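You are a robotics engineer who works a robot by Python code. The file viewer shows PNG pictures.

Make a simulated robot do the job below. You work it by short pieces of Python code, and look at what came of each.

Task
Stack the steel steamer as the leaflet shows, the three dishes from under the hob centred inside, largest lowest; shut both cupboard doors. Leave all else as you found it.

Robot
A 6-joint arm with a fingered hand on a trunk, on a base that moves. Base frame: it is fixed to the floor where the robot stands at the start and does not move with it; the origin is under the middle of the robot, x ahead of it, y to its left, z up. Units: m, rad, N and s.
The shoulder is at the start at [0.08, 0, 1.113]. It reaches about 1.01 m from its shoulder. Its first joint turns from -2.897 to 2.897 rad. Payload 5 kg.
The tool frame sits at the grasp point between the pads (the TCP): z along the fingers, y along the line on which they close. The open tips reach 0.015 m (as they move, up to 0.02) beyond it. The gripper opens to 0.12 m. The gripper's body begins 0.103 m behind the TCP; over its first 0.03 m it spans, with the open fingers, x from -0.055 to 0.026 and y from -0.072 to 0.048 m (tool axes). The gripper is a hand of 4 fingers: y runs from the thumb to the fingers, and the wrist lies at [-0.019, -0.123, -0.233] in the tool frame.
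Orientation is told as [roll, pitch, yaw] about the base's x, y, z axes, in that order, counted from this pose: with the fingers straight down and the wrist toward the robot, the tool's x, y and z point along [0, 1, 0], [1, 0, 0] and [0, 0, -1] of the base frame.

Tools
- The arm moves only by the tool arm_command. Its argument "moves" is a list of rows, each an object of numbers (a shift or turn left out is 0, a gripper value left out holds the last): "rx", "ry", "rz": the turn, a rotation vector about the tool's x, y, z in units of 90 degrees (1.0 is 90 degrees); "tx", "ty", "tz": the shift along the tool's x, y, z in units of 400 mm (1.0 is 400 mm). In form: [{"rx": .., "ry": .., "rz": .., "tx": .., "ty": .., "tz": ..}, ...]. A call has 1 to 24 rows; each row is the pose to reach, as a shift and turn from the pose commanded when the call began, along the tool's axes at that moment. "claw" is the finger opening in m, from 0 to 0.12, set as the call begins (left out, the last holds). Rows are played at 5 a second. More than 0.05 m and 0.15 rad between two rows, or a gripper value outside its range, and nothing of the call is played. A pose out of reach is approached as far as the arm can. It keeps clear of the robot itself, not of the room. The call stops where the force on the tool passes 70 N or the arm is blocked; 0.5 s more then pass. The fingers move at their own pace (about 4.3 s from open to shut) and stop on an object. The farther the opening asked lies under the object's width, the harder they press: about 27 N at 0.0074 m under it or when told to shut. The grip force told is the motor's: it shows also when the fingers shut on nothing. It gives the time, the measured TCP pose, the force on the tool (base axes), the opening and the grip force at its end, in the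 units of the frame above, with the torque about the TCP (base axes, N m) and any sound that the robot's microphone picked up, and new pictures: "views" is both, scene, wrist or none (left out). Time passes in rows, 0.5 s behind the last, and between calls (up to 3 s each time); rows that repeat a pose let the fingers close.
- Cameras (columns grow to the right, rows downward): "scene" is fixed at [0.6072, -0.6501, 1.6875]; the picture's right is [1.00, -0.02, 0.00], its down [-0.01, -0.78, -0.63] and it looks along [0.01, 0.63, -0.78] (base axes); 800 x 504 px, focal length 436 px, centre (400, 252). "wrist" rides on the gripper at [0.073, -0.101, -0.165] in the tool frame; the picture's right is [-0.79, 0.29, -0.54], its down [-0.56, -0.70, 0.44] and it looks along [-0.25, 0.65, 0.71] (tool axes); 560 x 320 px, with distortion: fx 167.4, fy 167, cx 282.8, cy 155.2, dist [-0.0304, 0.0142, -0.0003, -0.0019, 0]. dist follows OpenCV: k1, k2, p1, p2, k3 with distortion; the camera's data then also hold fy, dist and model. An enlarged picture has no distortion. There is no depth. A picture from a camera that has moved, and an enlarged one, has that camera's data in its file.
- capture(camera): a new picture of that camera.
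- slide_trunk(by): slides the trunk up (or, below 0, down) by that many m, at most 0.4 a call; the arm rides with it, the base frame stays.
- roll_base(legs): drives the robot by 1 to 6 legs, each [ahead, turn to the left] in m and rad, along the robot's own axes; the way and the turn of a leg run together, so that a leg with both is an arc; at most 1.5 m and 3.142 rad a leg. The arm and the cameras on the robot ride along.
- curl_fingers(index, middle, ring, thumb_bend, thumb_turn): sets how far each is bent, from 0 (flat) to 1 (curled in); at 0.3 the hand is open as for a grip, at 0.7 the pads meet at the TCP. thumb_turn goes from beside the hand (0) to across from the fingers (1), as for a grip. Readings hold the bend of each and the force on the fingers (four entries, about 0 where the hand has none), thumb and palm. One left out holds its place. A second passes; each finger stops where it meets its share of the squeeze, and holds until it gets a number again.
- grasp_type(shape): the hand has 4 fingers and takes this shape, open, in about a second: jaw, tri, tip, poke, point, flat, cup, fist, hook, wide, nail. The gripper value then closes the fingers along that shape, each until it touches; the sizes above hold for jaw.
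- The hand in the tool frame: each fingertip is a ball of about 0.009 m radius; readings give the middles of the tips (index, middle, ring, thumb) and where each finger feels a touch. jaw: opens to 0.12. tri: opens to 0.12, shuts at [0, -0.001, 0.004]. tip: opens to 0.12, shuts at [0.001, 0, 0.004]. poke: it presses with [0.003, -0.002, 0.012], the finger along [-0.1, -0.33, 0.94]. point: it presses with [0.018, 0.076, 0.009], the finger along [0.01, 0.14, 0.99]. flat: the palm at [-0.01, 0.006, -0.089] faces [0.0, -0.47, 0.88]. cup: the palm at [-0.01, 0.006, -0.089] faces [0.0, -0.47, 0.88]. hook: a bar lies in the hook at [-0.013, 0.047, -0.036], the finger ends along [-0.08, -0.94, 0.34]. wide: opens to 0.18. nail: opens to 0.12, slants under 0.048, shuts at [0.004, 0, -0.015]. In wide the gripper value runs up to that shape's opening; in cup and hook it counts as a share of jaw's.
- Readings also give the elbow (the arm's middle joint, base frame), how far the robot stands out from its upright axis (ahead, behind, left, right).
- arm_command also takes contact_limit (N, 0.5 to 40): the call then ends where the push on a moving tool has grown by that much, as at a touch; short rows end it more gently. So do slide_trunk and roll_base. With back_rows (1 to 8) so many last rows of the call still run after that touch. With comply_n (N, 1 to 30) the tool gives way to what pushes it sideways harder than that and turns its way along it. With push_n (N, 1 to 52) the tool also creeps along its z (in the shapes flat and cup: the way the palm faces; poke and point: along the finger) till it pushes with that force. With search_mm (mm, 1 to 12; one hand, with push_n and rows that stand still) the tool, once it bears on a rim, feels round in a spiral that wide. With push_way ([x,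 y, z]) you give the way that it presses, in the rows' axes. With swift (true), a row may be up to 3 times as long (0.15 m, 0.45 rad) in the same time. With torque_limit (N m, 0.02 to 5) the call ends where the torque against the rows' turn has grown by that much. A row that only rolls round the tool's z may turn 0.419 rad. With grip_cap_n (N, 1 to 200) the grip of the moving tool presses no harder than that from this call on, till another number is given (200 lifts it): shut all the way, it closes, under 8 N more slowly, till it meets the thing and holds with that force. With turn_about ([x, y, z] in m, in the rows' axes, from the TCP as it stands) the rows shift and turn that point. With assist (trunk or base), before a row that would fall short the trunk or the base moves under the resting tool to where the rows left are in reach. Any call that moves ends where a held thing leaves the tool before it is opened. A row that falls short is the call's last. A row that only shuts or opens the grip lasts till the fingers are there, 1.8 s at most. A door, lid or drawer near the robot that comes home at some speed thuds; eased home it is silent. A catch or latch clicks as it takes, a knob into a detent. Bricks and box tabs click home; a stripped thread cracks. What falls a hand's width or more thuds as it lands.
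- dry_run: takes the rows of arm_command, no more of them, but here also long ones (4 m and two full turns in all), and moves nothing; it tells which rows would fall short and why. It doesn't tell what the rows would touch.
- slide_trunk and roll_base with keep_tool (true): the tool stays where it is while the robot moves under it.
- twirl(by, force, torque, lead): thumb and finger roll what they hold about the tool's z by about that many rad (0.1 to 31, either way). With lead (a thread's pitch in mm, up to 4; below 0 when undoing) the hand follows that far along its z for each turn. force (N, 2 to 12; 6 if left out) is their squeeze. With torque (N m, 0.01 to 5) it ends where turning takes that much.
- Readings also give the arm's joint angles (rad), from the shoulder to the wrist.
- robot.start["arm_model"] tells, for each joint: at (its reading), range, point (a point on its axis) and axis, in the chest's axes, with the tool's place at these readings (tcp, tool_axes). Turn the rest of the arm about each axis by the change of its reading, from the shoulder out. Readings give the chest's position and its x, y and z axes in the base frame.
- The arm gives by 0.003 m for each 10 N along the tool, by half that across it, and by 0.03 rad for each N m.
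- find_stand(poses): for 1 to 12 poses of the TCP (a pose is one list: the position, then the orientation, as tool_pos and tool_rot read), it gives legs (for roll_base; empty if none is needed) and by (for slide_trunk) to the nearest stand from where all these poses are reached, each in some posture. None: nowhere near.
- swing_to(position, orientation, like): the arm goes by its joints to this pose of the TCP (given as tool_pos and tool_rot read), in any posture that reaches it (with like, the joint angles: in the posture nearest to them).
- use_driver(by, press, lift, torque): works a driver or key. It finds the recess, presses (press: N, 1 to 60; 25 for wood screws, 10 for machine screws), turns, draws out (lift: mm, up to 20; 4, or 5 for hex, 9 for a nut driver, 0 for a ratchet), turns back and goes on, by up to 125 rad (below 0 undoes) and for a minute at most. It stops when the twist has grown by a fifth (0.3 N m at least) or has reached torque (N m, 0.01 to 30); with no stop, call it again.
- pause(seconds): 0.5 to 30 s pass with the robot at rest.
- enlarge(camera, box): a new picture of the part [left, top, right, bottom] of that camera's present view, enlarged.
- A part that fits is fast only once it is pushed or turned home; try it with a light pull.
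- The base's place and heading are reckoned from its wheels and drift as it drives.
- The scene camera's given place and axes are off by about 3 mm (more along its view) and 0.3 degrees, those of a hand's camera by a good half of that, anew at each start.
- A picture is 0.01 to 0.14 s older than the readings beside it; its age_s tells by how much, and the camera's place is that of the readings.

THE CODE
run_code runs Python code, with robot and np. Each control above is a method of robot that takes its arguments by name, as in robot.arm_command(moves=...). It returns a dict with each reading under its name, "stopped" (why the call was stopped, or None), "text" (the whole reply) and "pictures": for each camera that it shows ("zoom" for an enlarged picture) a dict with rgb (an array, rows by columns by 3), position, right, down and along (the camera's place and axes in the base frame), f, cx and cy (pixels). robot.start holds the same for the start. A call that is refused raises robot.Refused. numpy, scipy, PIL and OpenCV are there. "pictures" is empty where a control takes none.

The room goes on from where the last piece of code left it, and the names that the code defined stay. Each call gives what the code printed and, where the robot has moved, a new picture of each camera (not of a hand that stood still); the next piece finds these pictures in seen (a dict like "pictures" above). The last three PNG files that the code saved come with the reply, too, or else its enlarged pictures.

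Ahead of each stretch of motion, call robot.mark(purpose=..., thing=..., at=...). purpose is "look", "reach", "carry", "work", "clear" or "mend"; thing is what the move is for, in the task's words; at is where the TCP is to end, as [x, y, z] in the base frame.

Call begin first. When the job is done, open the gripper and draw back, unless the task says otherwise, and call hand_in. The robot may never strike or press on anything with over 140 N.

Request:
begin()

```text
The code runs in /workdir/runs/start0.
clock: 0.0
tool_pos: [0.3498, -0.4073, 0.5411]
tool_rot: [0.0, -0.001, 0.0]
contact_force: [-0.5, 1.0, -0.2]
torque: [0.01, -0.01, 0.0]
finger_gap: 0.1196
gripper_force: 0.0
shape: jaw
bend: [0.3, 0.3, 0.3, 0.3, 0.97]
finger forces: [0.0, 0.1, 0.0, 0.1, 0.0, 0.1]
fingertips: [[0.0084, 0.068, 0.0039], [-0.0147, 0.0692, 0.0052], [-0.0362, 0.0689, 0.0004], [0.0002, -0.0692, 0.0021]]
joint angles: [1.241, 0.183, 0.0, 1.66, 0.606, -1.597, -1.147]
elbow: [0.1164, -0.1059, 0.7182]
trunk travel left (down, up): [-0.392, 0.448]
robot x, y, heading: [0.0003, 0.0006, -0.003]
stands out: [0.441, 0.296, 0.338, 0.478]
chest position: [-0.0002, 0.0, 1.1131]
chest axes: [[1.0, 0.0, 0.0], [0.0, 1.0, 0.0001], [0.0, -0.0001, 1.0]]
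at 0 s; pictures: scene, wrist
```

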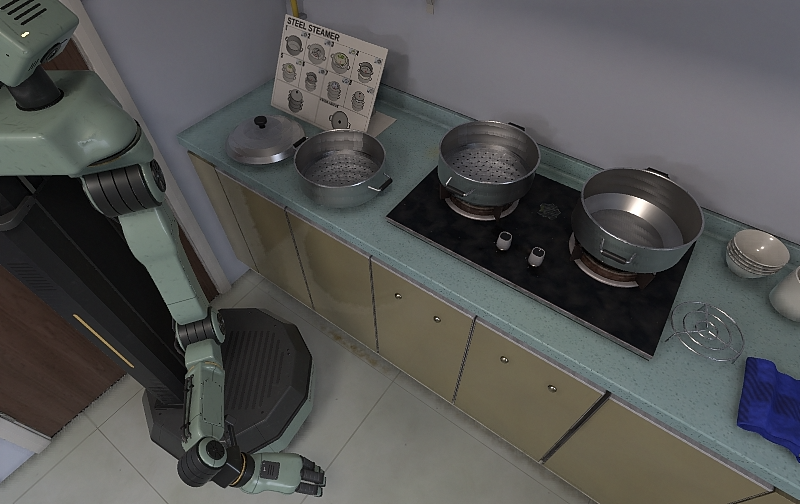

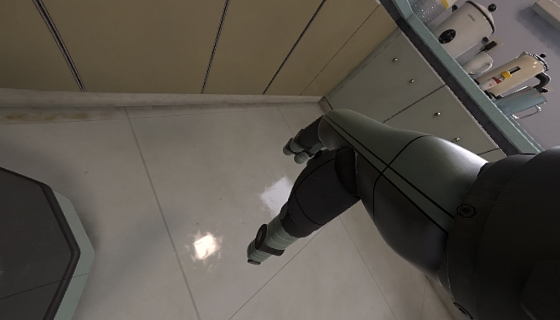

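```python
print(robot.start.keys())
for k,v in robot.start.items():
    if k not in('pictures',): print(k, v)
for c,p in robot.start['pictures'].items():
    print(c,{k:v for k,v in p.items() if k!='rgb'})
r=robot.enlarge(camera='scene',box=[262,5,402,140])
print(r['text'])
```

```text
dict_keys(['stopped', 'text', 'clock', 'tool_pos', 'tool_rot', 'contact_force', 'torque', 'finger_gap', 'gripper_force', 'shape', 'bend', 'finger forces', 'fingertips', 'joint angles', 'elbow', 'trunk travel left (down, up)', 'robot x, y, heading', 'stands out', 'chest position', 'chest axes', 'pictures', 'arm_model'])
stopped None
text clock: 0.0
tool_pos: [0.3498, -0.4073, 0.5411]
tool_rot: [0.0, -0.001, 0.0]
contact_force: [-0.5, 1.0, -0.2]
torque: [0.01, -0.01, 0.0]
finger_gap: 0.1196
gripper_force: 0.0
shape: jaw
bend: [0.3, 0.3, 0.3, 0.3, 0.97]
finger forces: [0.0, 0.1, 0.0, 0.1, 0.0, 0.1]
fingertips: [[0.0084, 0.068, 0.0039], [-0.0147, 0.0692, 0.0052], [-0.0362, 0.0689, 0.0004], [0.0002, -0.0692, 0.0021]]
joint angles: [1.241, 0.183, 0.0, 1.66, 0.606, -1.597, -1.147]
elbow: [0.1164, -0.1059, 0.7182]
trunk travel left (down, up): [-0.392, 0.448]
robot x, y, heading: [0.0003, 0.0006, -0.003]
stands out: [0.441, 0.296, 0.338, 0.478]
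chest position: [-0.0002, 0.0, 1.1131]
chest axes: [[1.0, 0.0, 0.0], [0.0, 1.0, 0.0001], [0.0, -0.0001, 1.0]]
clock 0.0
tool_pos [0.3498, -0.4073, 0.5411]
tool_rot [0.0, -0.001, 0.0]
contact_force [-0.5, 1.0, -0.2]
torque [0.01, -0.01, 0.0]
finger_gap 0.1196
gripper_force 0.0
shape jaw
bend [0.3, 0.3, 0.3, 0.3, 0.97]
finger forces [0.0, 0.1, 0.0, 0.1, 0.0, 0.1]
fingertips [[0.0084, 0.068, 0.0039], [-0.0147, 0.0692, 0.0052], [-0.0362, 0.0689, 0.0004], [0.0002, -0.0692, 0.0021]]
joint angles [1.241, 0.183, 0.0, 1.66, 0.606, -1.597, -1.147]
elbow [0.1164, -0.1059, 0.7182]
trunk travel left (down, up) [-0.392, 0.448]
robot x, y, heading [0.0003, 0.0006, -0.003]
stands out [0.441, 0.296, 0.338, 0.478]
chest position [-0.0002, 0.0, 1.1131]
chest axes [[1.0, 0.0, 0.0], [0.0, 1.0, 0.0001], [0.0, -0.0001, 1.0]]
arm_model {'at': [1.2411, 0.18378, 0.0, 1.65928, 0.60563, -1.59698, -1.14703], 'range': [[-2.86234, 2.86234], [-1.15192, 2.16421], [0.0, 0.0], [0.03491, 2.56563], [-2.86234, 2.86234], [-2.00713, 2.00713], [-3.00197, 3.00197]], 'point': [[0.08, 0.0001, 0.1051], [0.08, 0.0001, 0.0001], [0.0872, -0.021, -0.12], [0.1164, -0.1063, -0.3931], [0.1537, -0.2153, -0.4011], [0.2258, -0.4259, -0.339], [0.2679, -0.426, -0.3949]], 'axis': [[0.0, -0.0001, -1.0], [-0.9461, -0.3238, 0.0], [0.0, 0.0, 0.0], [-0.9461, -0.3238, 0.0], [0.3118, -0.9113, 0.269], [-0.7283, -0.4111, -0.5482], [0.6018, -0.0012, -0.7987]], 'slides': [False, False, False, False, False, False, False], 'tcp': [0.3487, -0.4067, -0.572], 'tool_axes': [[0.0008, 1.0, -0.0009], [1.0, -0.0008, 0.0], [0.0, -0.0009, -1.0]]}
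scene {'position': array([ 0.6072, -0.6501,  1.6875]), 'right': array([ 0.9999, -0.0166,  0.    ]), 'down': array([-0.0129, -0.7753, -0.6315]), 'along': array([ 0.0105,  0.6314, -0.7754]), 'f': 435.6, 'cx': 400.0, 'cy': 252.0, 'age_s': 0.072}
wrist {'position': array([ 0.247 , -0.3352,  0.7041]), 'right': array([ 0.2874, -0.7882,  0.5442]), 'down': array([-0.7014, -0.5601, -0.4409]), 'along': array([ 0.6523, -0.2549, -0.7137]), 'f': 167.4, 'cx': 282.8, 'cy': 155.2, 'fy': 167.0, 'dist': array([-0.0304,  0.0142, -0.0003, -0.0019,  0.    ]), 'model': 'radial', 'age_s': 0.043}
3.73 times; it has an f, cx and cy of its own
at 0 s; pictures: 002_zoom.png
```

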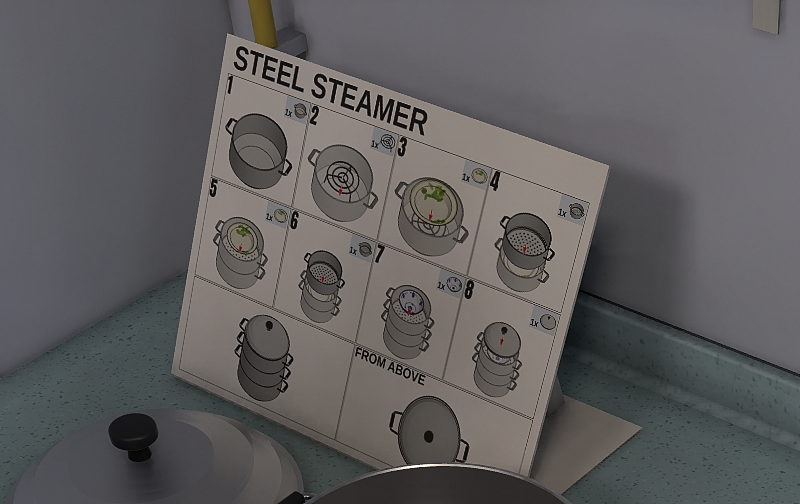

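```python
from PIL import Image
import cv2
def zoom(box,name=None,cam='scene'):
    r=robot.enlarge(camera=cam,box=box)
    p=r['pictures']['zoom']
    if name: Image.fromarray(p['rgb']).save(name)
    return p
a=zoom([275,20,345,70],'a.png');b=zoom([325,35,395,95],'b.png');c=zoom([270,60,380,135],'c.png')
```

```text
at 0 s; pictures: a.png, b.png, c.png
```

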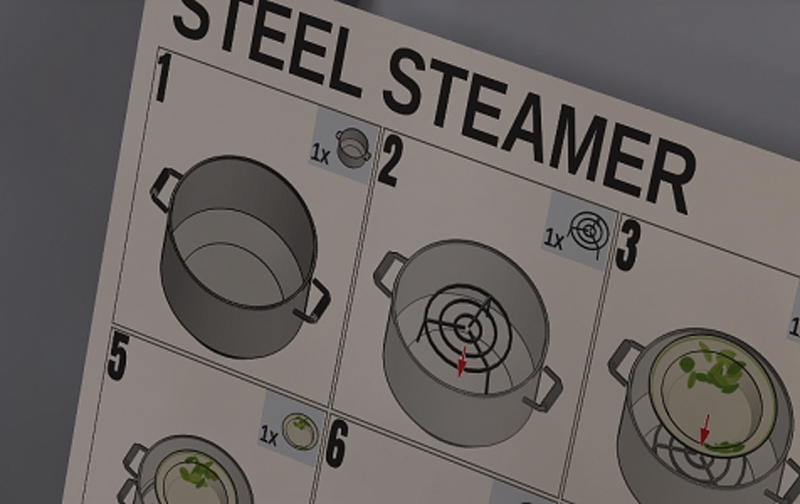

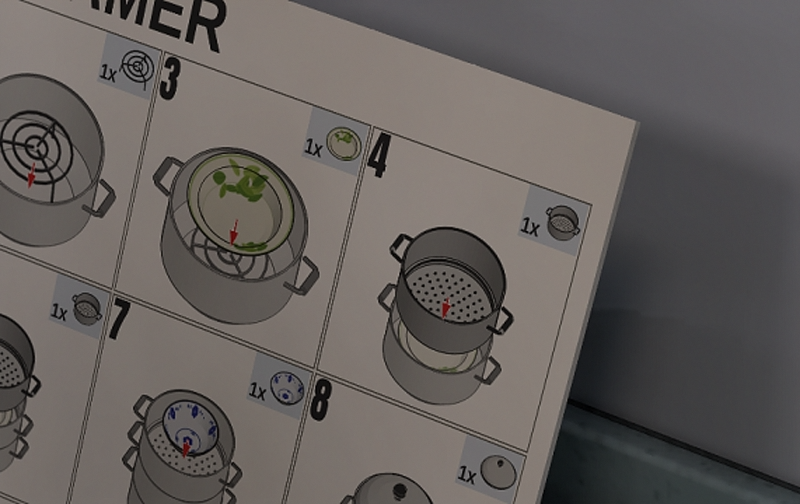

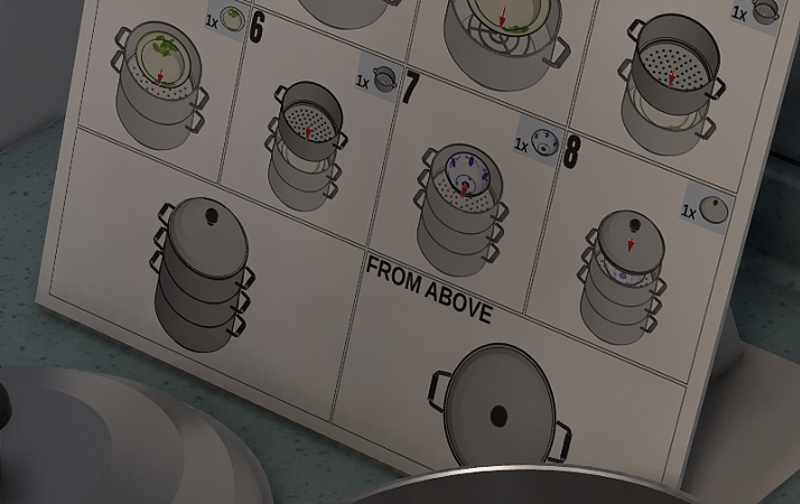

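```python
a=zoom([215,100,405,220],'a.png');b=zoom([410,105,600,235],'b.png');c=zoom([550,150,770,300],'c.png')
```

```text
at 0 s; pictures: a.png, b.png, c.png
```

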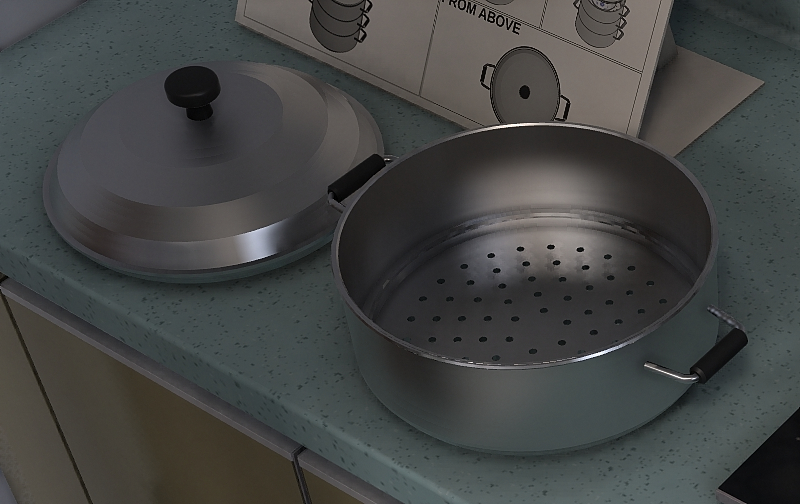

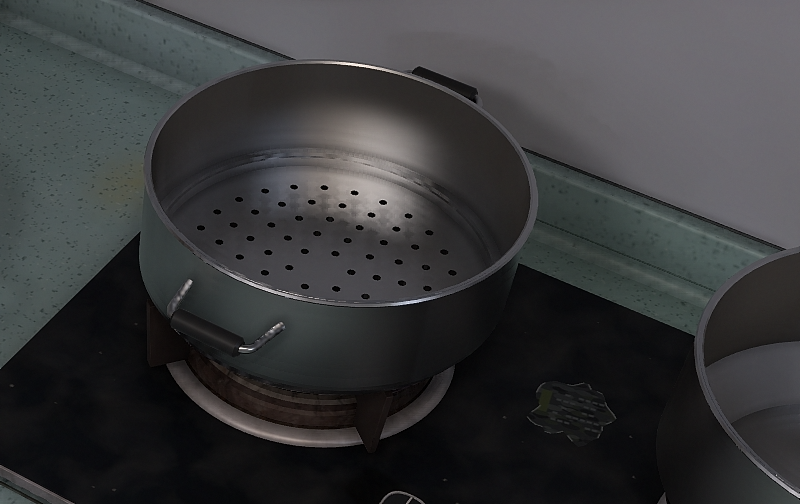

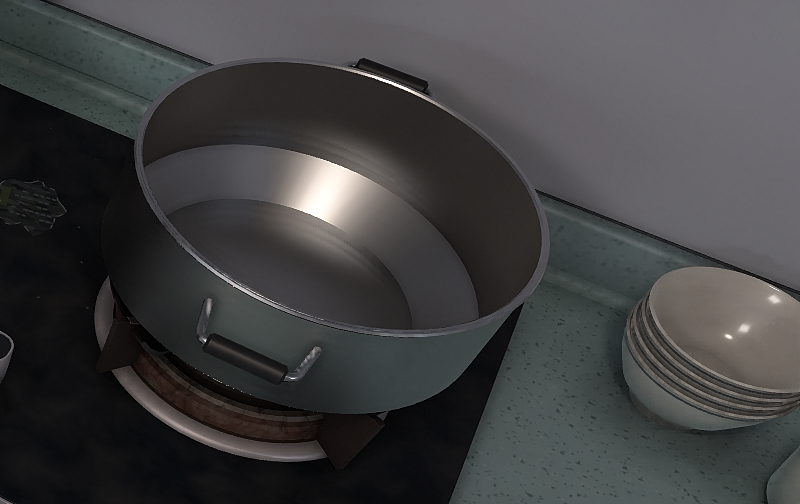

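```python
a2=zoom([650,280,790,375],'a.png');b2=zoom([360,250,620,470],'b.png');c2=zoom([380,270,460,335],'c.png')
```

```text
at 0 s; pictures: a.png, b.png, c.png
```

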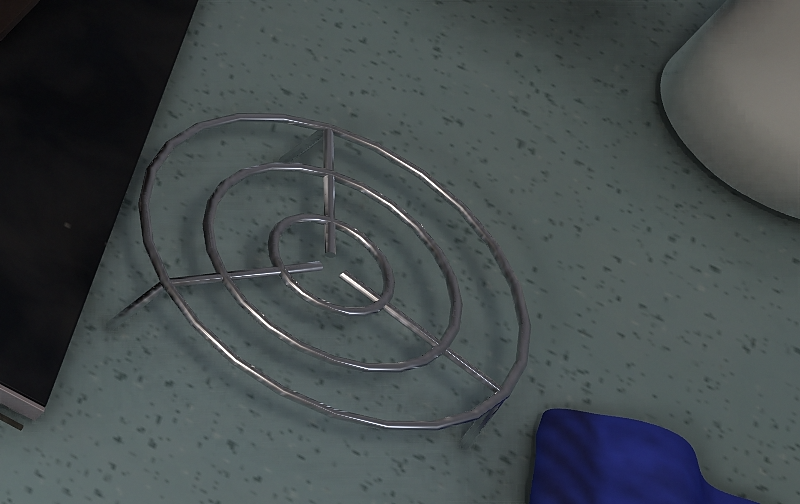

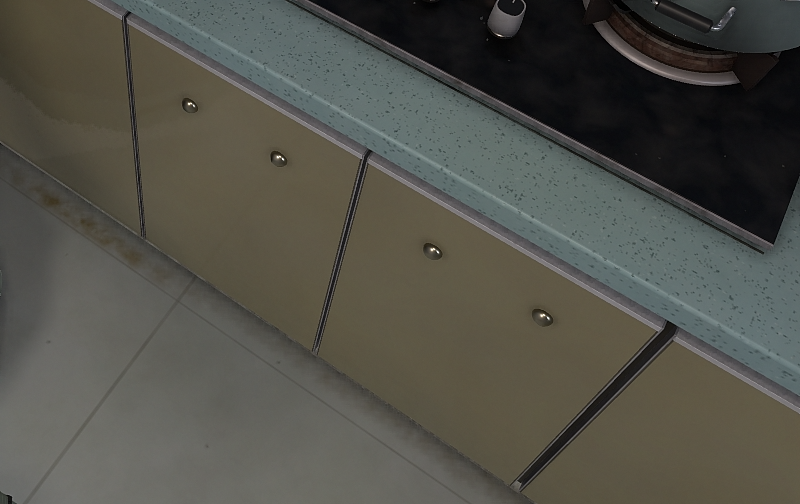

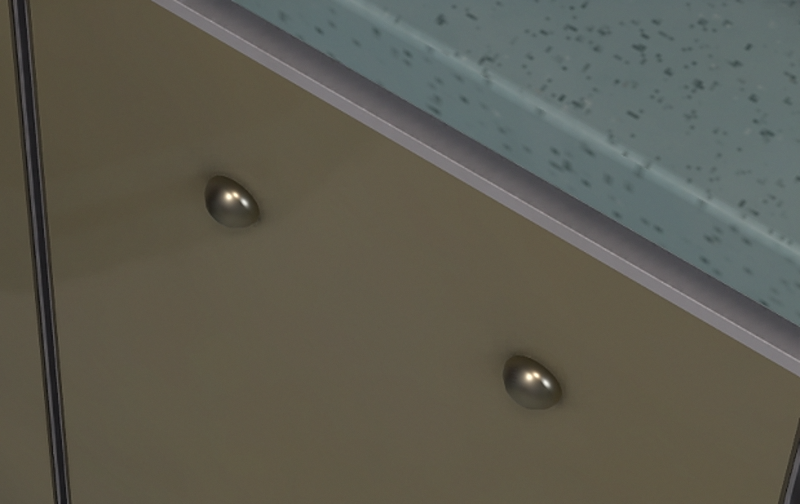

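```python
a=zoom([450,295,510,345],'a.png');b=zoom([575,370,645,425],'b.png');c=zoom([345,240,400,285],'c.png')
```

```text
at 0 s; pictures: a.png, b.png, c.png
```

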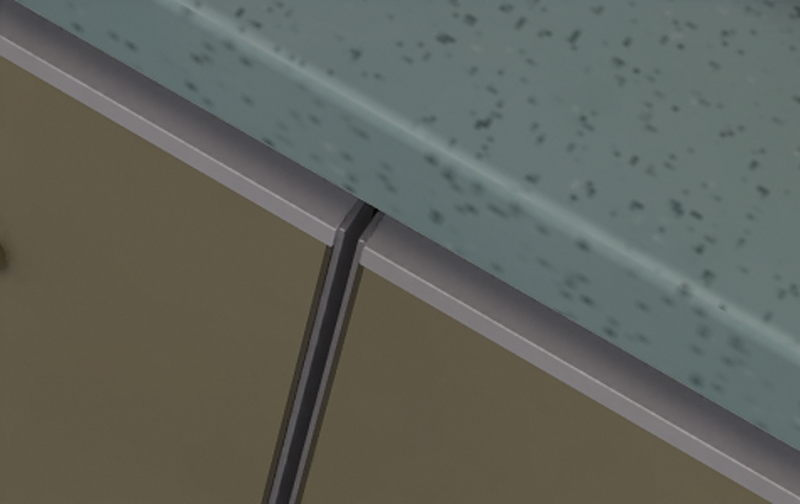

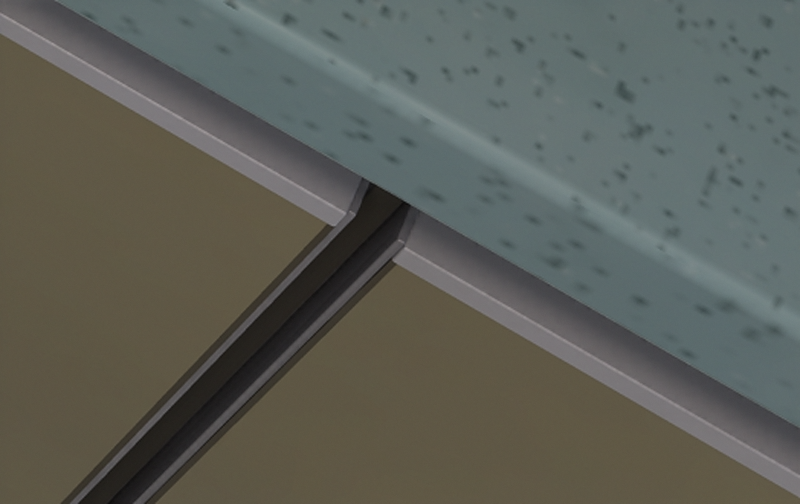

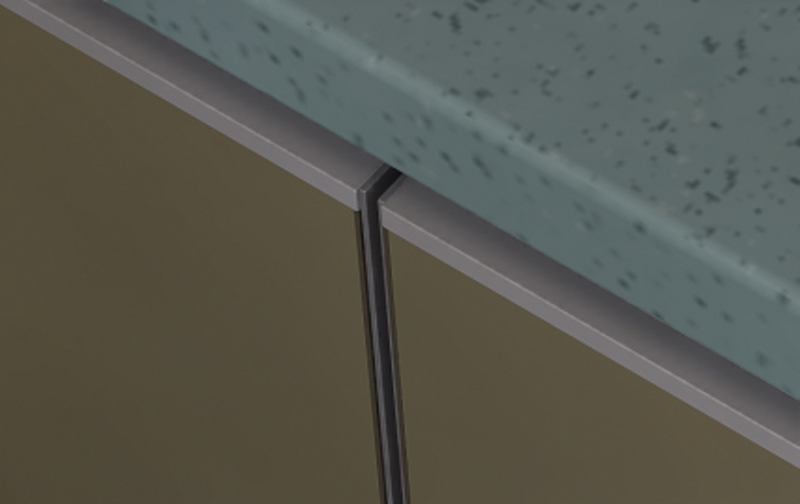

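```python
a=zoom([0,0,280,160],'a.png','wrist');b=zoom([280,0,560,160],'b.png','wrist');c=zoom([150,120,330,330],'c.png')
```

```text
at 0 s; pictures: a.png, b.png, c.png
```

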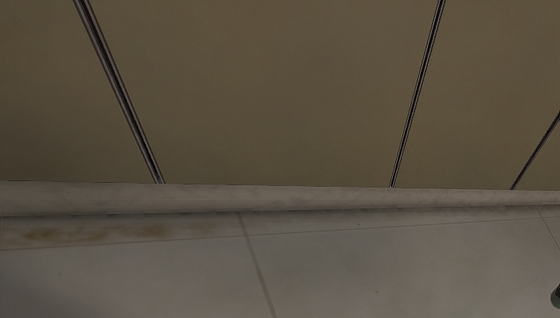

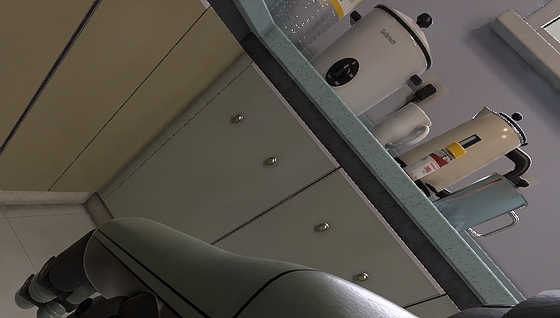

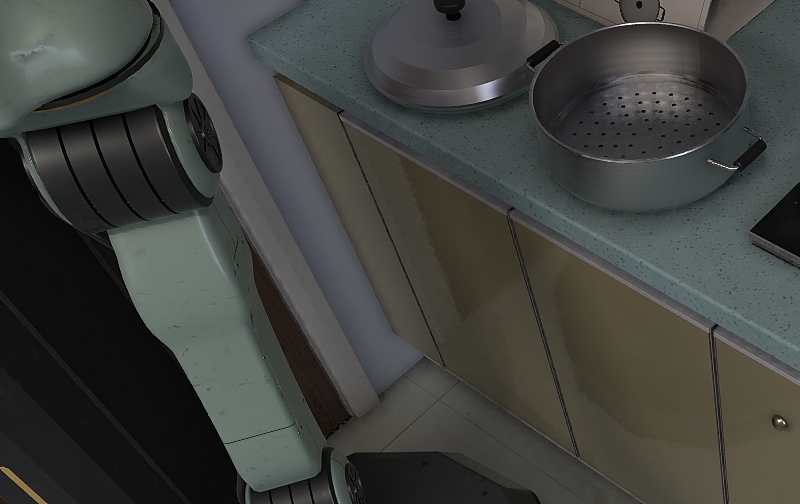

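```python
np.set_printoptions(precision=4,suppress=True,linewidth=150)
from scipy.spatial.transform import Rotation as Rot
def ray(p,u,v):
    if 'dist' in p and p['dist'] is not None:
        K=np.array([[p['f'],0,p['cx']],[0,p.get('fy',p['f']),p['cy']],[0,0,1]])
        x,y=cv2.undistortPoints(np.array([[[u,v]]],float),K,np.array(p['dist'],float))[0,0]
    else:
        x=(u-p['cx'])/p['f'];y=(v-p['cy'])/p.get('fy',p['f'])
    d=np.array(p['right'])*x+np.array(p['down'])*y+np.array(p['along'])
    return np.array(p['position'],float),d/np.linalg.norm(d)
def onz(p,u,v,z):
    o,d=ray(p,u,v);return o+d*(z-o[2])/d[2]
def onplane(p,u,v,pt,n):
    o,d=ray(p,u,v);return o+d*np.dot(np.array(pt)-o,n)/np.dot(d,n)
def proj(p,X):
    X=np.atleast_2d(X)-np.array(p['position'])
    c=np.stack([X@np.array(p['right']),X@np.array(p['down']),X@np.array(p['along'])],1)
    if 'dist' in p and p['dist'] is not None:
        K=np.array([[p['f'],0,p['cx']],[0,p.get('fy',p['f']),p['cy']],[0,0,1]])
        return cv2.projectPoints(c,np.zeros(3),np.zeros(3),K,np.array(p['dist'],float))[0][:,0]
    return np.stack([p['cx']+p['f']*c[:,0]/c[:,2],p['cy']+p.get('fy',p['f'])*c[:,1]/c[:,2]],1)
def tri(*obs):
    A=np.zeros((3,3));b=np.zeros(3);rs=[]
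    for p,u,v in obs:
        o,d=ray(p,u,v);M=np.eye(3)-np.outer(d,d);A+=M;b+=M@o;rs.append((o,d))
    X=np.linalg.solve(A,b)
    return X,[float(np.linalg.norm(np.cross(X-o,d))) for o,d in rs]
S0=robot.start['pictures']['scene'];W0=robot.start['pictures']['wrist']
print({k:v for k,v in a.items() if k!='rgb'})
wz=a
for sw in [(161,183),(393,188),(512,190)]:
    for ss in [(313,309),(377,352),(453,403),(541,462)]:
        print(sw,ss,tri((wz,*sw),(S0,*ss)))
for z in (0.8,):
    print([onz(S0,*q,z) for q in [(178,137),(387,216),(650,358),(370,258),(476,317),(608,392)]])
```

```text
{'position': array([ 0.247 , -0.3352,  0.7041]), 'right': array([ 0.2874, -0.7882,  0.5442]), 'down': array([-0.7014, -0.5601, -0.4409]), 'along': array([ 0.6523, -0.2549, -0.7137]), 'f': 327.1, 'cx': 550.6, 'cy': 308.5, 'age_s': 0.043}
(161, 183) (313, 309) (array([ 0.3688, -0.0281,  0.4787]), [0.11113891586008222, 0.11113891586008218])
(161, 183) (377, 352) (array([0.5329, 0.1196, 0.1121]), [0.007697002362243397, 0.007697002362243274])
(161, 183) (453, 403) (array([ 0.7114,  0.091 , -0.0306]), [0.1636704103190285, 0.16367041031902851])
(161, 183) (541, 462) (array([ 0.6248, -0.3077,  0.5965]), [0.31810780836560637, 0.3181078083656066])
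(393, 188) (313, 309) (array([ 0.3728, -0.1729,  0.6624]), [0.13757555886525027, 0.13757555886525016])
(393, 188) (377, 352) (array([ 0.5409, -0.1329,  0.4404]), [0.08843524112522931, 0.08843524112522916])
(393, 188) (453, 403) (array([ 0.8094, -0.087 ,  0.1137]), [0.007256776682289565, 0.00725677668228951])
(393, 188) (541, 462) (array([ 1.1696, -0.073 , -0.2521]), [0.12529548419314818, 0.12529548419314832])
(512, 190) (313, 309) (array([ 0.3646, -0.2098,  0.7166]), [0.1448110149905317, 0.14481101499053162])
(512, 190) (377, 352) (array([ 0.5257, -0.224 ,  0.5749]), [0.11410778126131886, 0.11410778126131872])
(512, 190) (453, 403) (array([ 0.7574, -0.2481,  0.3779]), [0.07014009719742233, 0.07014009719742235])
(512, 190) (541, 462) (array([ 1.0836, -0.2894,  0.1139]), [0.006820175752824163, 0.006820175752824061])
[array([-0.1155,  0.5813,  0.8   ]), array([0.5848, 0.204 , 0.8   ]), array([ 1.1624, -0.2363,  0.8   ]), array([0.5409, 0.0538, 0.8   ]), array([ 0.794 , -0.1267,  0.8   ]), array([ 1.0461, -0.3106,  0.8   ])]
at 0 s; pictures: none, as the robot has not moved
```

```python
zA=zoom([355,330,415,370],'a.png');zB=zoom([430,380,490,420],'b.png');zC=zoom([515,440,575,480],'c.png')
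```

```text
at 0 s; pictures: a.png, b.png, c.png
```

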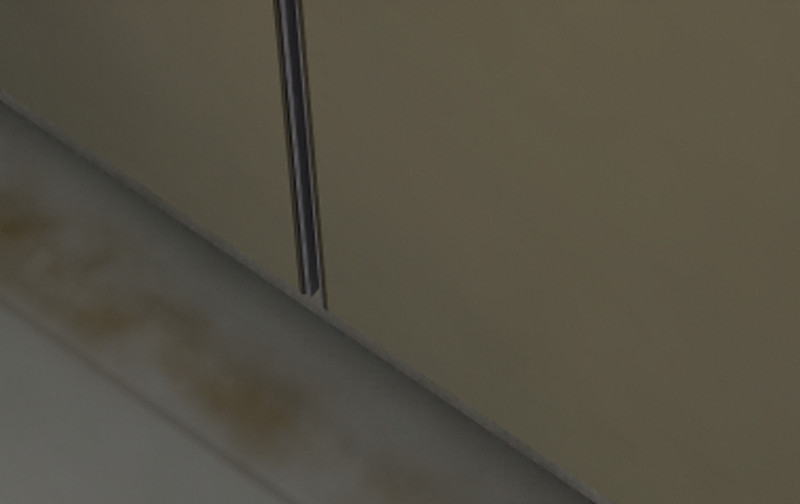

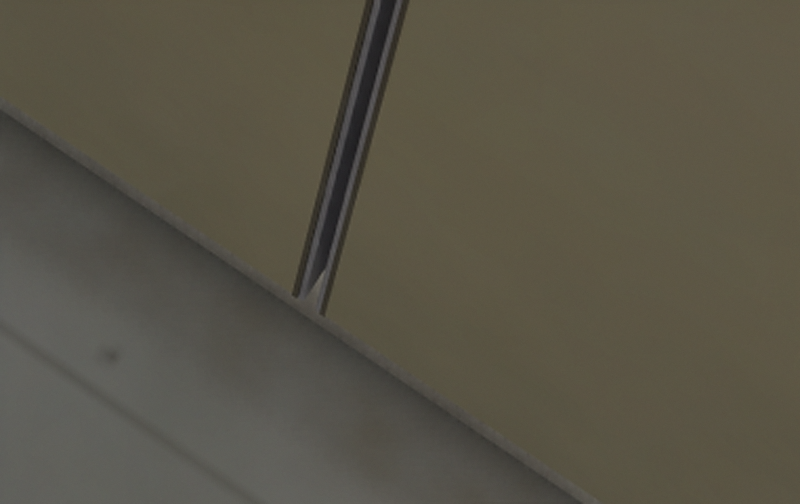

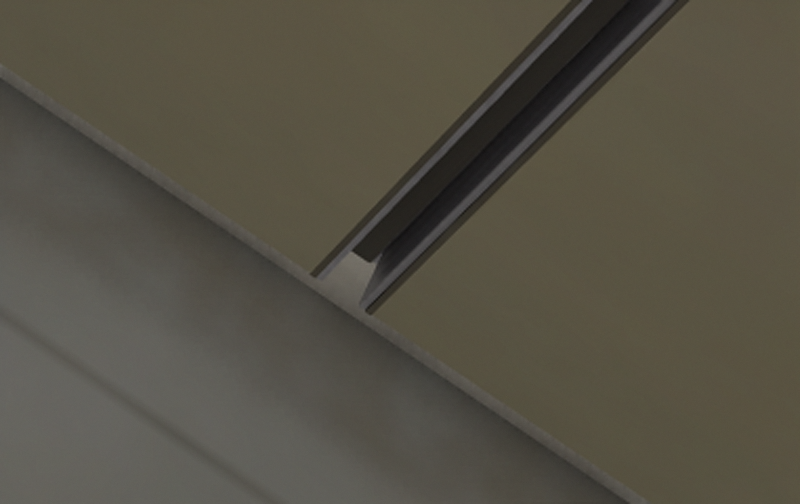

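```python
wA=zoom([50,70,120,110],'a.png','wrist');wB=zoom([170,70,240,110],'b.png','wrist');wC=zoom([230,70,300,110],'c.png','wrist')
```

```text
at 0 s; pictures: a.png, b.png, c.png
```

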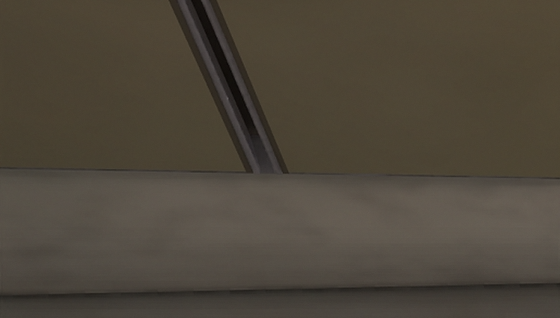

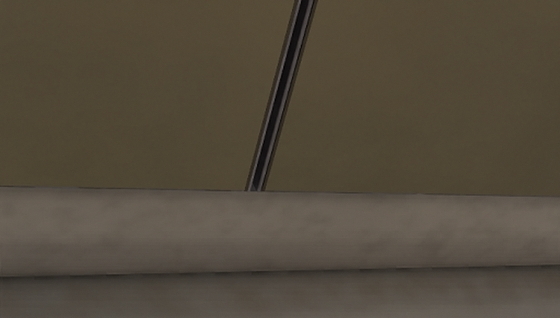

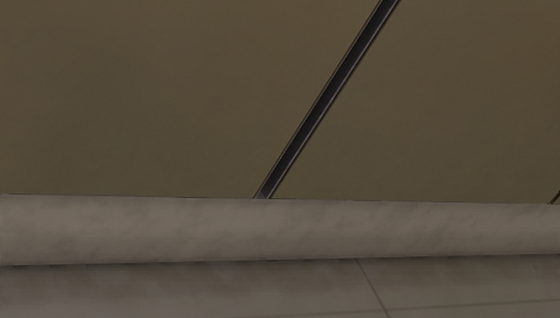

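```python
PA,e=tri((zA,314,301),(wA,268,173));print(PA,e)
PB,e=tri((zB,308,306),(wB,255,191));print(PB,e)
PC,e=tri((zC,340,294),(wC,261,199));print(PC,e)
d=PC-PA;th=np.arctan2(d[1],d[0]);print(np.degrees(th))
# direction from scene only
zD=zoom([450,295,510,345]);zE=zoom([575,370,645,425]);zF=zoom([345,240,400,285])
for z in (0.11,0.75):
    q=[onz(zF,369,219,z),onz(zD,346,253,z),onz(zE,367,244,z)] if z>.5 else [onz(zA,314,301,z),onz(zB,308,306,z),onz(zC,340,294,z)]
    d=q[2]-q[0];print(q,np.degrees(np.arctan2(d[1],d[0])),np.linalg.norm(d))
U=np.array([np.cos(th),np.sin(th),0]);V=np.array([-np.sin(th),np.cos(th),0])
for p,u,v in [(zF,369,219),(zD,346,253),(zE,367,244),(zF,370,198),(zD,350,237),(zE,378,229)]:
    print(onplane(p,u,v,PB,V))
```

```text
[0.5356 0.1191 0.1057] [0.0033433300433367563, 0.0033433300433367004]
[ 0.8082 -0.087   0.1112] [0.0037710202555959623, 0.003771020255595882]
[ 1.0813 -0.29    0.1121] [0.0038549217879034346, 0.0038549217879034325]
-36.85978146723027
[array([0.5344, 0.1204, 0.11  ]), array([ 0.8082, -0.0826,  0.11  ]), array([ 1.0828, -0.2857,  0.11  ])] -36.51714722732854 0.682406260490005
[array([0.5366, 0.088 , 0.75  ]), array([ 0.8001, -0.106 ,  0.75  ]), array([ 1.064 , -0.3017,  0.75  ])] -36.45847651037838 0.6557416699413852
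[0.5337 0.1187 0.711 ]
[ 0.8071 -0.0862  0.716 ]
[ 1.0791 -0.2902  0.7191]
[0.5345 0.1182 0.7203]
[ 0.807  -0.0862  0.7238]
[ 1.0786 -0.2898  0.728 ]
at 0 s; pictures: 024_zoom.png, 025_zoom.png, 026_zoom.png
```

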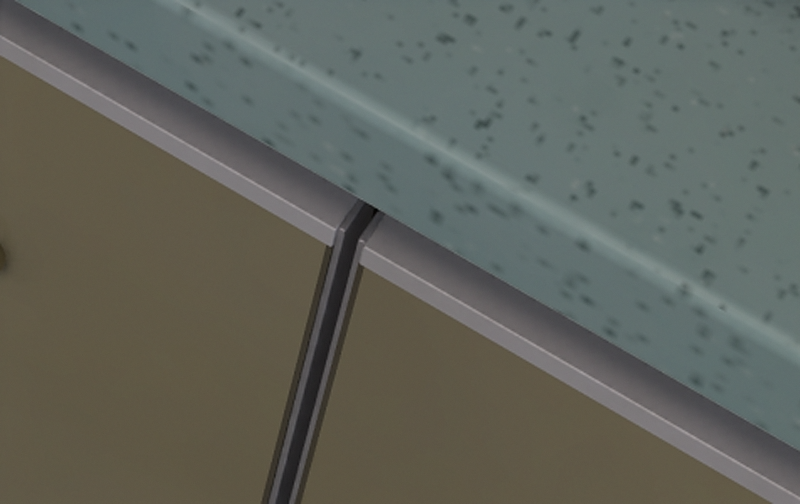

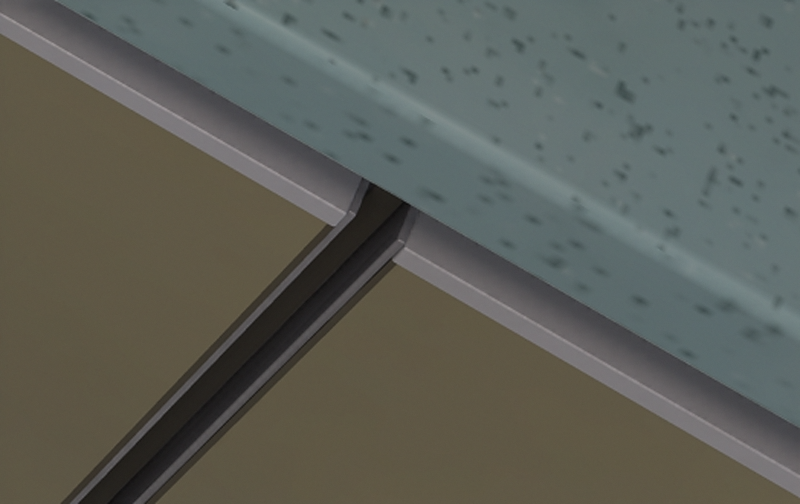

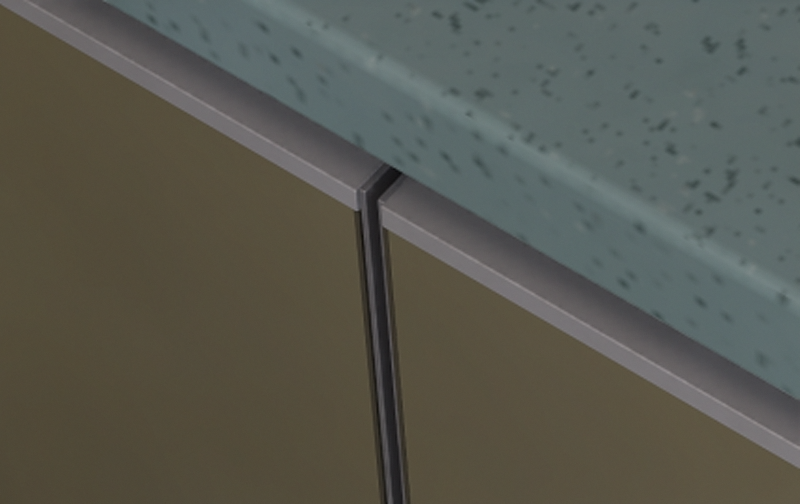

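```python
a=zoom([360,0,450,60],'a.png','wrist');b=zoom([420,60,500,110],'b.png','wrist');c=zoom([380,45,430,95],'c.png','wrist')
```

```text
at 0 s; pictures: a.png, b.png, c.png
```

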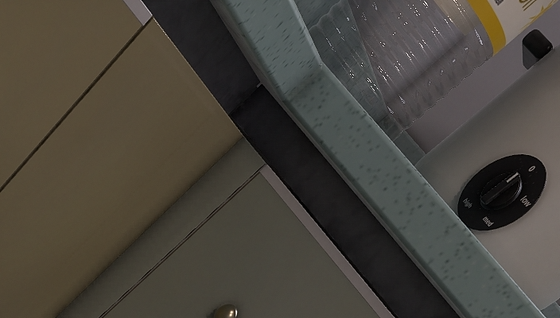

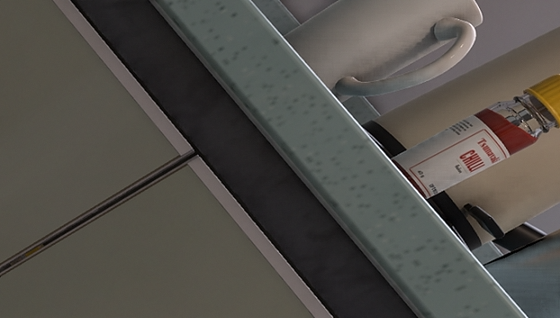

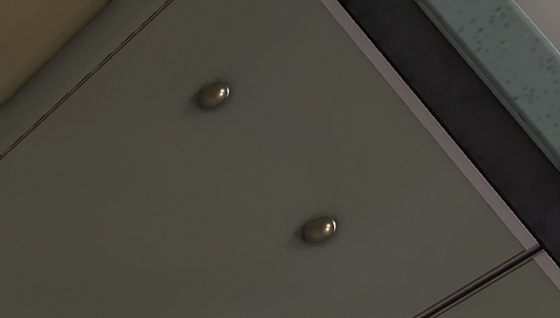

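```python
th=np.radians(-36.55)
U=np.array([np.cos(th),np.sin(th),0]);V=np.array([-np.sin(th),np.cos(th),0]);Z=np.array([0,0,1.])
O=np.array([0.808,-0.085,0])
RK=np.stack([U,V,Z],1)
def K(X): return (np.array(X)-O)@RK
def B(k): return O+np.array(k)@RK.T
print('corner top',K(onplane(a,243,138,O,V)), 'door top',K(onplane(a,152,16,O,V)),K(onplane(a,143,27,O,V)))
uc=K(onplane(a,243,138,O,V))[0]
pt=B([uc,0,0])
for nm,q,off in [('lip bot',(188,163),0),('lip top',(197,156),0),('ctr under',(243,114),0.02),('ctr under front',(247,110),0.02),('ctr top',(300,62),0.02)]:
    print(nm,K(onplane(b,*q,pt-U*off,U)))
for q in [(268,87),(283,97),(322,63)]:
    for off in (0.01,0.02,0.03): print(q,off,K(onplane(a,*q,O-V*off,V)))
print('counter edges in scene')
for z in (0.76,0.77,0.78): print(z,K(onz(zD,400,221,z)))
for z in (0.80,0.81,0.82): print(z,K(onz(zD,400,128,z)))
print('robot',K([0,0,0]),'cam',K(S0['position']))
for q in [(178,137),(387,216),(650,358),(698,235),(300,70),(375,100),(800,262)]:
    print(q,K(onz(S0,*q,0.81)))
for q in [(250,270),(232,284),(220,293),(50,440),(128,372),(0,485),(312,370),(300,430),(260,310),(145,395),(160,440)]:
    print(q,K(onz(S0,*q,0.0)))
```

```text
corner top [1.0307 0.     0.7187] door top [ 0.68   -0.      0.7189] [0.6809 0.     0.7105]
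lip bot [ 1.0307 -0.4495  0.7142]
lip top [ 1.0307 -0.4483  0.7211]
ctr under [ 1.0107 -0.4391  0.7569]
ctr under front [ 1.0107 -0.438   0.76  ]
ctr top [ 1.0107 -0.427   0.7989]
(268, 87) 0.01 [ 0.9511 -0.01    0.7553]
(268, 87) 0.02 [ 0.9272 -0.02    0.7543]
(268, 87) 0.03 [ 0.9034 -0.03    0.7534]
(283, 97) 0.01 [ 1.0003 -0.01    0.761 ]
(283, 97) 0.02 [ 0.9755 -0.02    0.7599]
(283, 97) 0.03 [ 0.9507 -0.03    0.7588]
(322, 63) 0.01 [ 1.0073 -0.01    0.798 ]
(322, 63) 0.02 [ 0.9824 -0.02    0.7962]
(322, 63) 0.03 [ 0.9574 -0.03    0.7944]
counter edges in scene
0.76 [ 0.0142 -0.012   0.76  ]
0.77 [ 0.0159 -0.0181  0.77  ]
0.78 [ 0.0176 -0.0241  0.78  ]
0.8 [ 0.0088 -0.014   0.8   ]
0.81 [ 0.0107 -0.0203  0.81  ]
0.82 [ 0.0126 -0.0266  0.82  ]
robot [-0.6997 -0.4129  0.    ] cam [ 0.1752 -0.5735  1.6875]
(178, 137) [-1.1239 -0.021   0.81  ]
(387, 216) [-0.3455  0.0916  0.81  ]
(650, 358) [0.3726 0.0821 0.81  ]
(698, 235) [0.3752 0.5209 0.81  ]
(300, 70) [-1.099   0.5299  0.81  ]
(375, 100) [-0.7287  0.5333  0.81  ]
(800, 262) [0.6079 0.5746 0.81  ]
(250, 270) [-1.149   0.0306  0.    ]
(232, 284) [-1.1555 -0.0753  0.    ]
(220, 293) [-1.1611 -0.1418  0.    ]
(50, 440) [-1.1551 -0.9381  0.    ]
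(128, 372) [-1.1597 -0.6157  0.    ]
(0, 485) [-1.1479 -1.1167  0.    ]
(312, 370) [-0.555  -0.1722  0.    ]
(300, 430) [-0.4286 -0.374   0.    ]
(260, 310) [-0.9416 -0.0976  0.    ]
(145, 395) [-1.019  -0.6324  0.    ]
(160, 440) [-0.8244 -0.7014  0.    ]
at 0 s; pictures: none, as the robot has not moved
```

```python
from scipy.optimize import least_squares
zT1=zoom([215,100,405,220]);zT2=zoom([410,105,600,235]);zP=zoom([550,150,770,300]);zR=zoom([650,280,790,375])
def fitcirc(p,pts,z):
    X=np.array([K(onz(p,u,v,z))[:2] for u,v in pts])
    A=np.c_[2*X,np.ones(len(X))];s=np.linalg.lstsq(A,(X**2).sum(1),rcond=None)[0]
    c=s[:2];r=np.sqrt(s[2]+c@c)
    return c,r,np.abs(np.linalg.norm(X-c,axis=1)-r).max()
T1pts=[(331,250),(540,123),(718,232),(505,369),(400,342),(640,336),(420,148),(660,153),(352,303)]
T2pts=[(144,165),(310,60),(538,200),(370,307),(200,256),(480,275),(200,87),(480,108)]
Ppts=[(135,155),(270,58),(550,240),(410,336),(230,283),(500,311),(430,98),(170,93)]
Lpts=[(43,190),(190,273),(384,150),(100,255),(290,250),(60,135)]
Rpts=[(144,210),(250,117),(526,330),(400,425),(165,283),(330,128),(503,393),(240,365),(450,195)]
for z in (0.88,0.89,0.90,0.91): print('T1',z,fitcirc(zT1,T1pts,z))
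for z in (0.93,0.94,0.95,0.96): print('T2',z,fitcirc(zT2,T2pts,z))
for z in (0.96,0.98,1.0,1.02): print('P',z,fitcirc(zP,Ppts,z))
for z in (0.80,0.81,0.82): print('L',z,fitcirc(zT1,Lpts,z))
for z in (0.83,0.84,0.85): print('R',z,fitcirc(zR,Rpts,z))
print([K(onz(zR,*q,0.80)) for q in [(108,325),(275,162),(472,445)]])
def circ(c,r,z,n=90):
    t=np.linspace(0,2*np.pi,n);return B(np.c_[c[0]+r*np.cos(t),c[1]+r*np.sin(t),np.full(n,z)])
def overlay(p,curves,name,scale=1,pts=None):
    im=np.ascontiguousarray(p['rgb']).copy()
    if scale!=1: im=cv2.resize(im,None,fx=scale,fy=scale,interpolation=cv2.INTER_CUBIC)
    cols=[(255,0,0),(0,255,0),(0,150,255),(255,255,0),(255,0,255),(0,255,255)]
    for i,cv in enumerate(curves):
        q=(proj(p,cv)+0.0)*scale
        cv2.polylines(im,[np.round(q*16).astype(np.int32)],False,cols[i%6],1,cv2.LINE_AA,4)
    if pts is not None:
        for q in proj(p,pts)*scale: cv2.circle(im,tuple(np.round(q).astype(int)),3,(255,0,0),1)
    Image.fromarray(im).save(name)
```

```text
T1 0.88 (array([-0.5584,  0.1513]), np.float64(0.13226919683449548), np.float64(0.0018675639655950649))
T1 0.89 (array([-0.5493,  0.1423]), np.float64(0.13063118820496464), np.float64(0.0018444362384653634))
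T1 0.9 (array([-0.5402,  0.1333]), np.float64(0.12899317957543618), np.float64(0.0018213085113378824))
T1 0.91 (array([-0.5312,  0.1244]), np.float64(0.1273551709459071), np.float64(0.001798180784210568))
T2 0.93 (array([-0.1956,  0.3691]), np.float64(0.13886244114457846), np.float64(0.0028743987661963843))
T2 0.94 (array([-0.1907,  0.3567]), np.float64(0.1370292736047156), np.float64(0.0028364529078961642))
T2 0.95 (array([-0.1858,  0.3442]), np.float64(0.13519610606485372), np.float64(0.0027985070495973874))
T2 0.96 (array([-0.1809,  0.3318]), np.float64(0.1333629385249915), np.float64(0.0027605611912974726))
P 0.96 (array([0.2104, 0.3554]), np.float64(0.13606769254153825), np.float64(0.0033583020846399414))
P 0.98 (array([0.2094, 0.3298]), np.float64(0.13232699996307598), np.float64(0.003265977628704231))
P 1.0 (array([0.2085, 0.3043]), np.float64(0.12858630738461485), np.float64(0.003173653172769658))
P 1.02 (array([0.2075, 0.2788]), np.float64(0.12484561480615317), np.float64(0.0030813287168346415))
L 0.8 (array([-0.8935,  0.1509]), np.float64(0.13415605040843923), np.float64(0.002372846894733799))
L 0.81 (array([-0.8814,  0.1428]), np.float64(0.13264443293904724), np.float64(0.0023461105916959546))
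L 0.82 (array([-0.8694,  0.1346]), np.float64(0.13113281546965855), np.float64(0.002319374288654308))
R 0.83 (array([0.4513, 0.2096]), np.float64(0.07294476807068549), np.float64(0.0006040726154476067))
R 0.84 (array([0.4481, 0.2005]), np.float64(0.07209410022146313), np.float64(0.0005970280368434722))
R 0.85 (array([0.4449, 0.1914]), np.float64(0.07124343237224144), np.float64(0.0005899834582386299))
[array([0.3905, 0.1507, 0.8   ]), array([0.4295, 0.2775, 0.8   ]), array([0.5264, 0.1812, 0.8   ])]
at 0 s; pictures: 031_zoom.png, 032_zoom.png, 033_zoom.png
```

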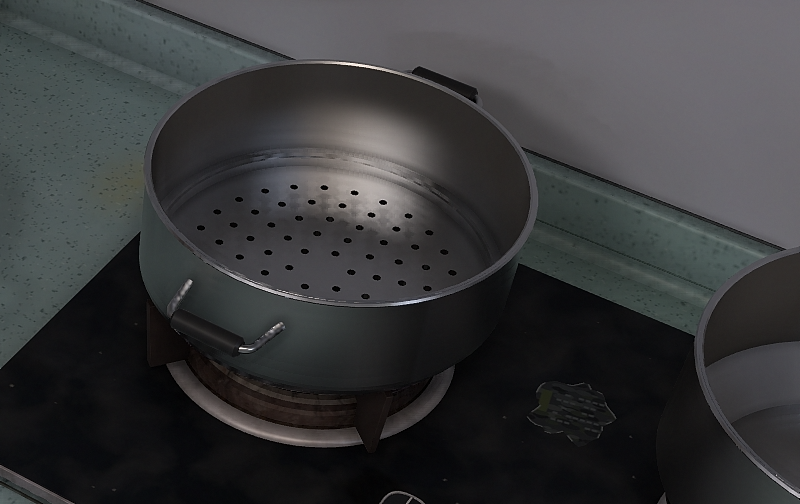

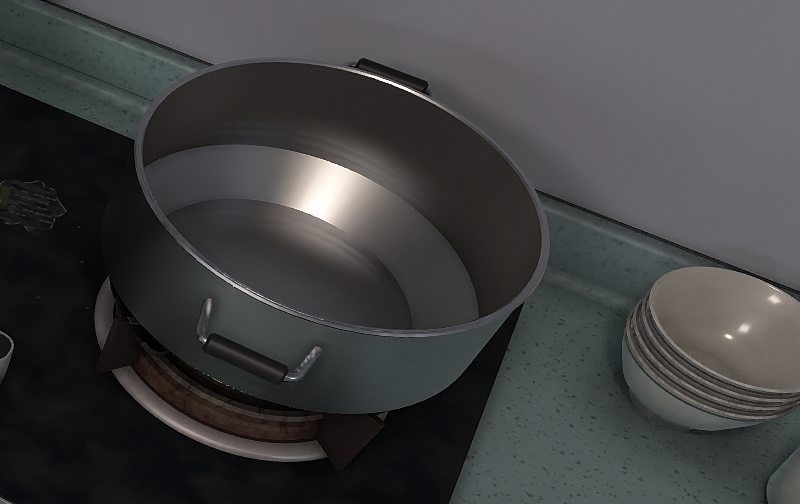

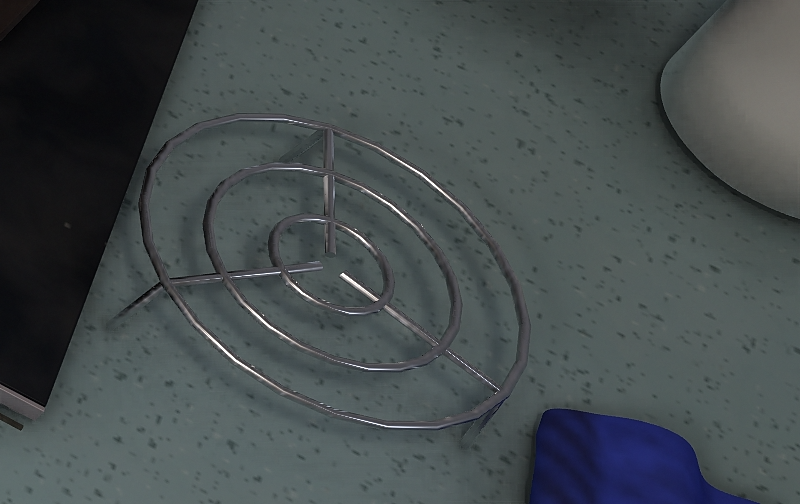

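```python
zb=zoom([120,295,340,504],'a.png');zh=zoom([225,435,335,504],'b.png');zt=zoom([0,0,260,330],'c.png')
print(K(onplane(S0,432,5,B([0,0.585,0]),V)),K(onplane(S0,600,0,B([0,0.585,0]),V)),K(onplane(S0,800,0,B([0,0.585,0]),V)))
```

```text
[-0.5396  0.585   1.1584] [-0.083   0.585   1.2728] [0.272  0.585  1.3512]
at 0 s; pictures: a.png, b.png, c.png
```

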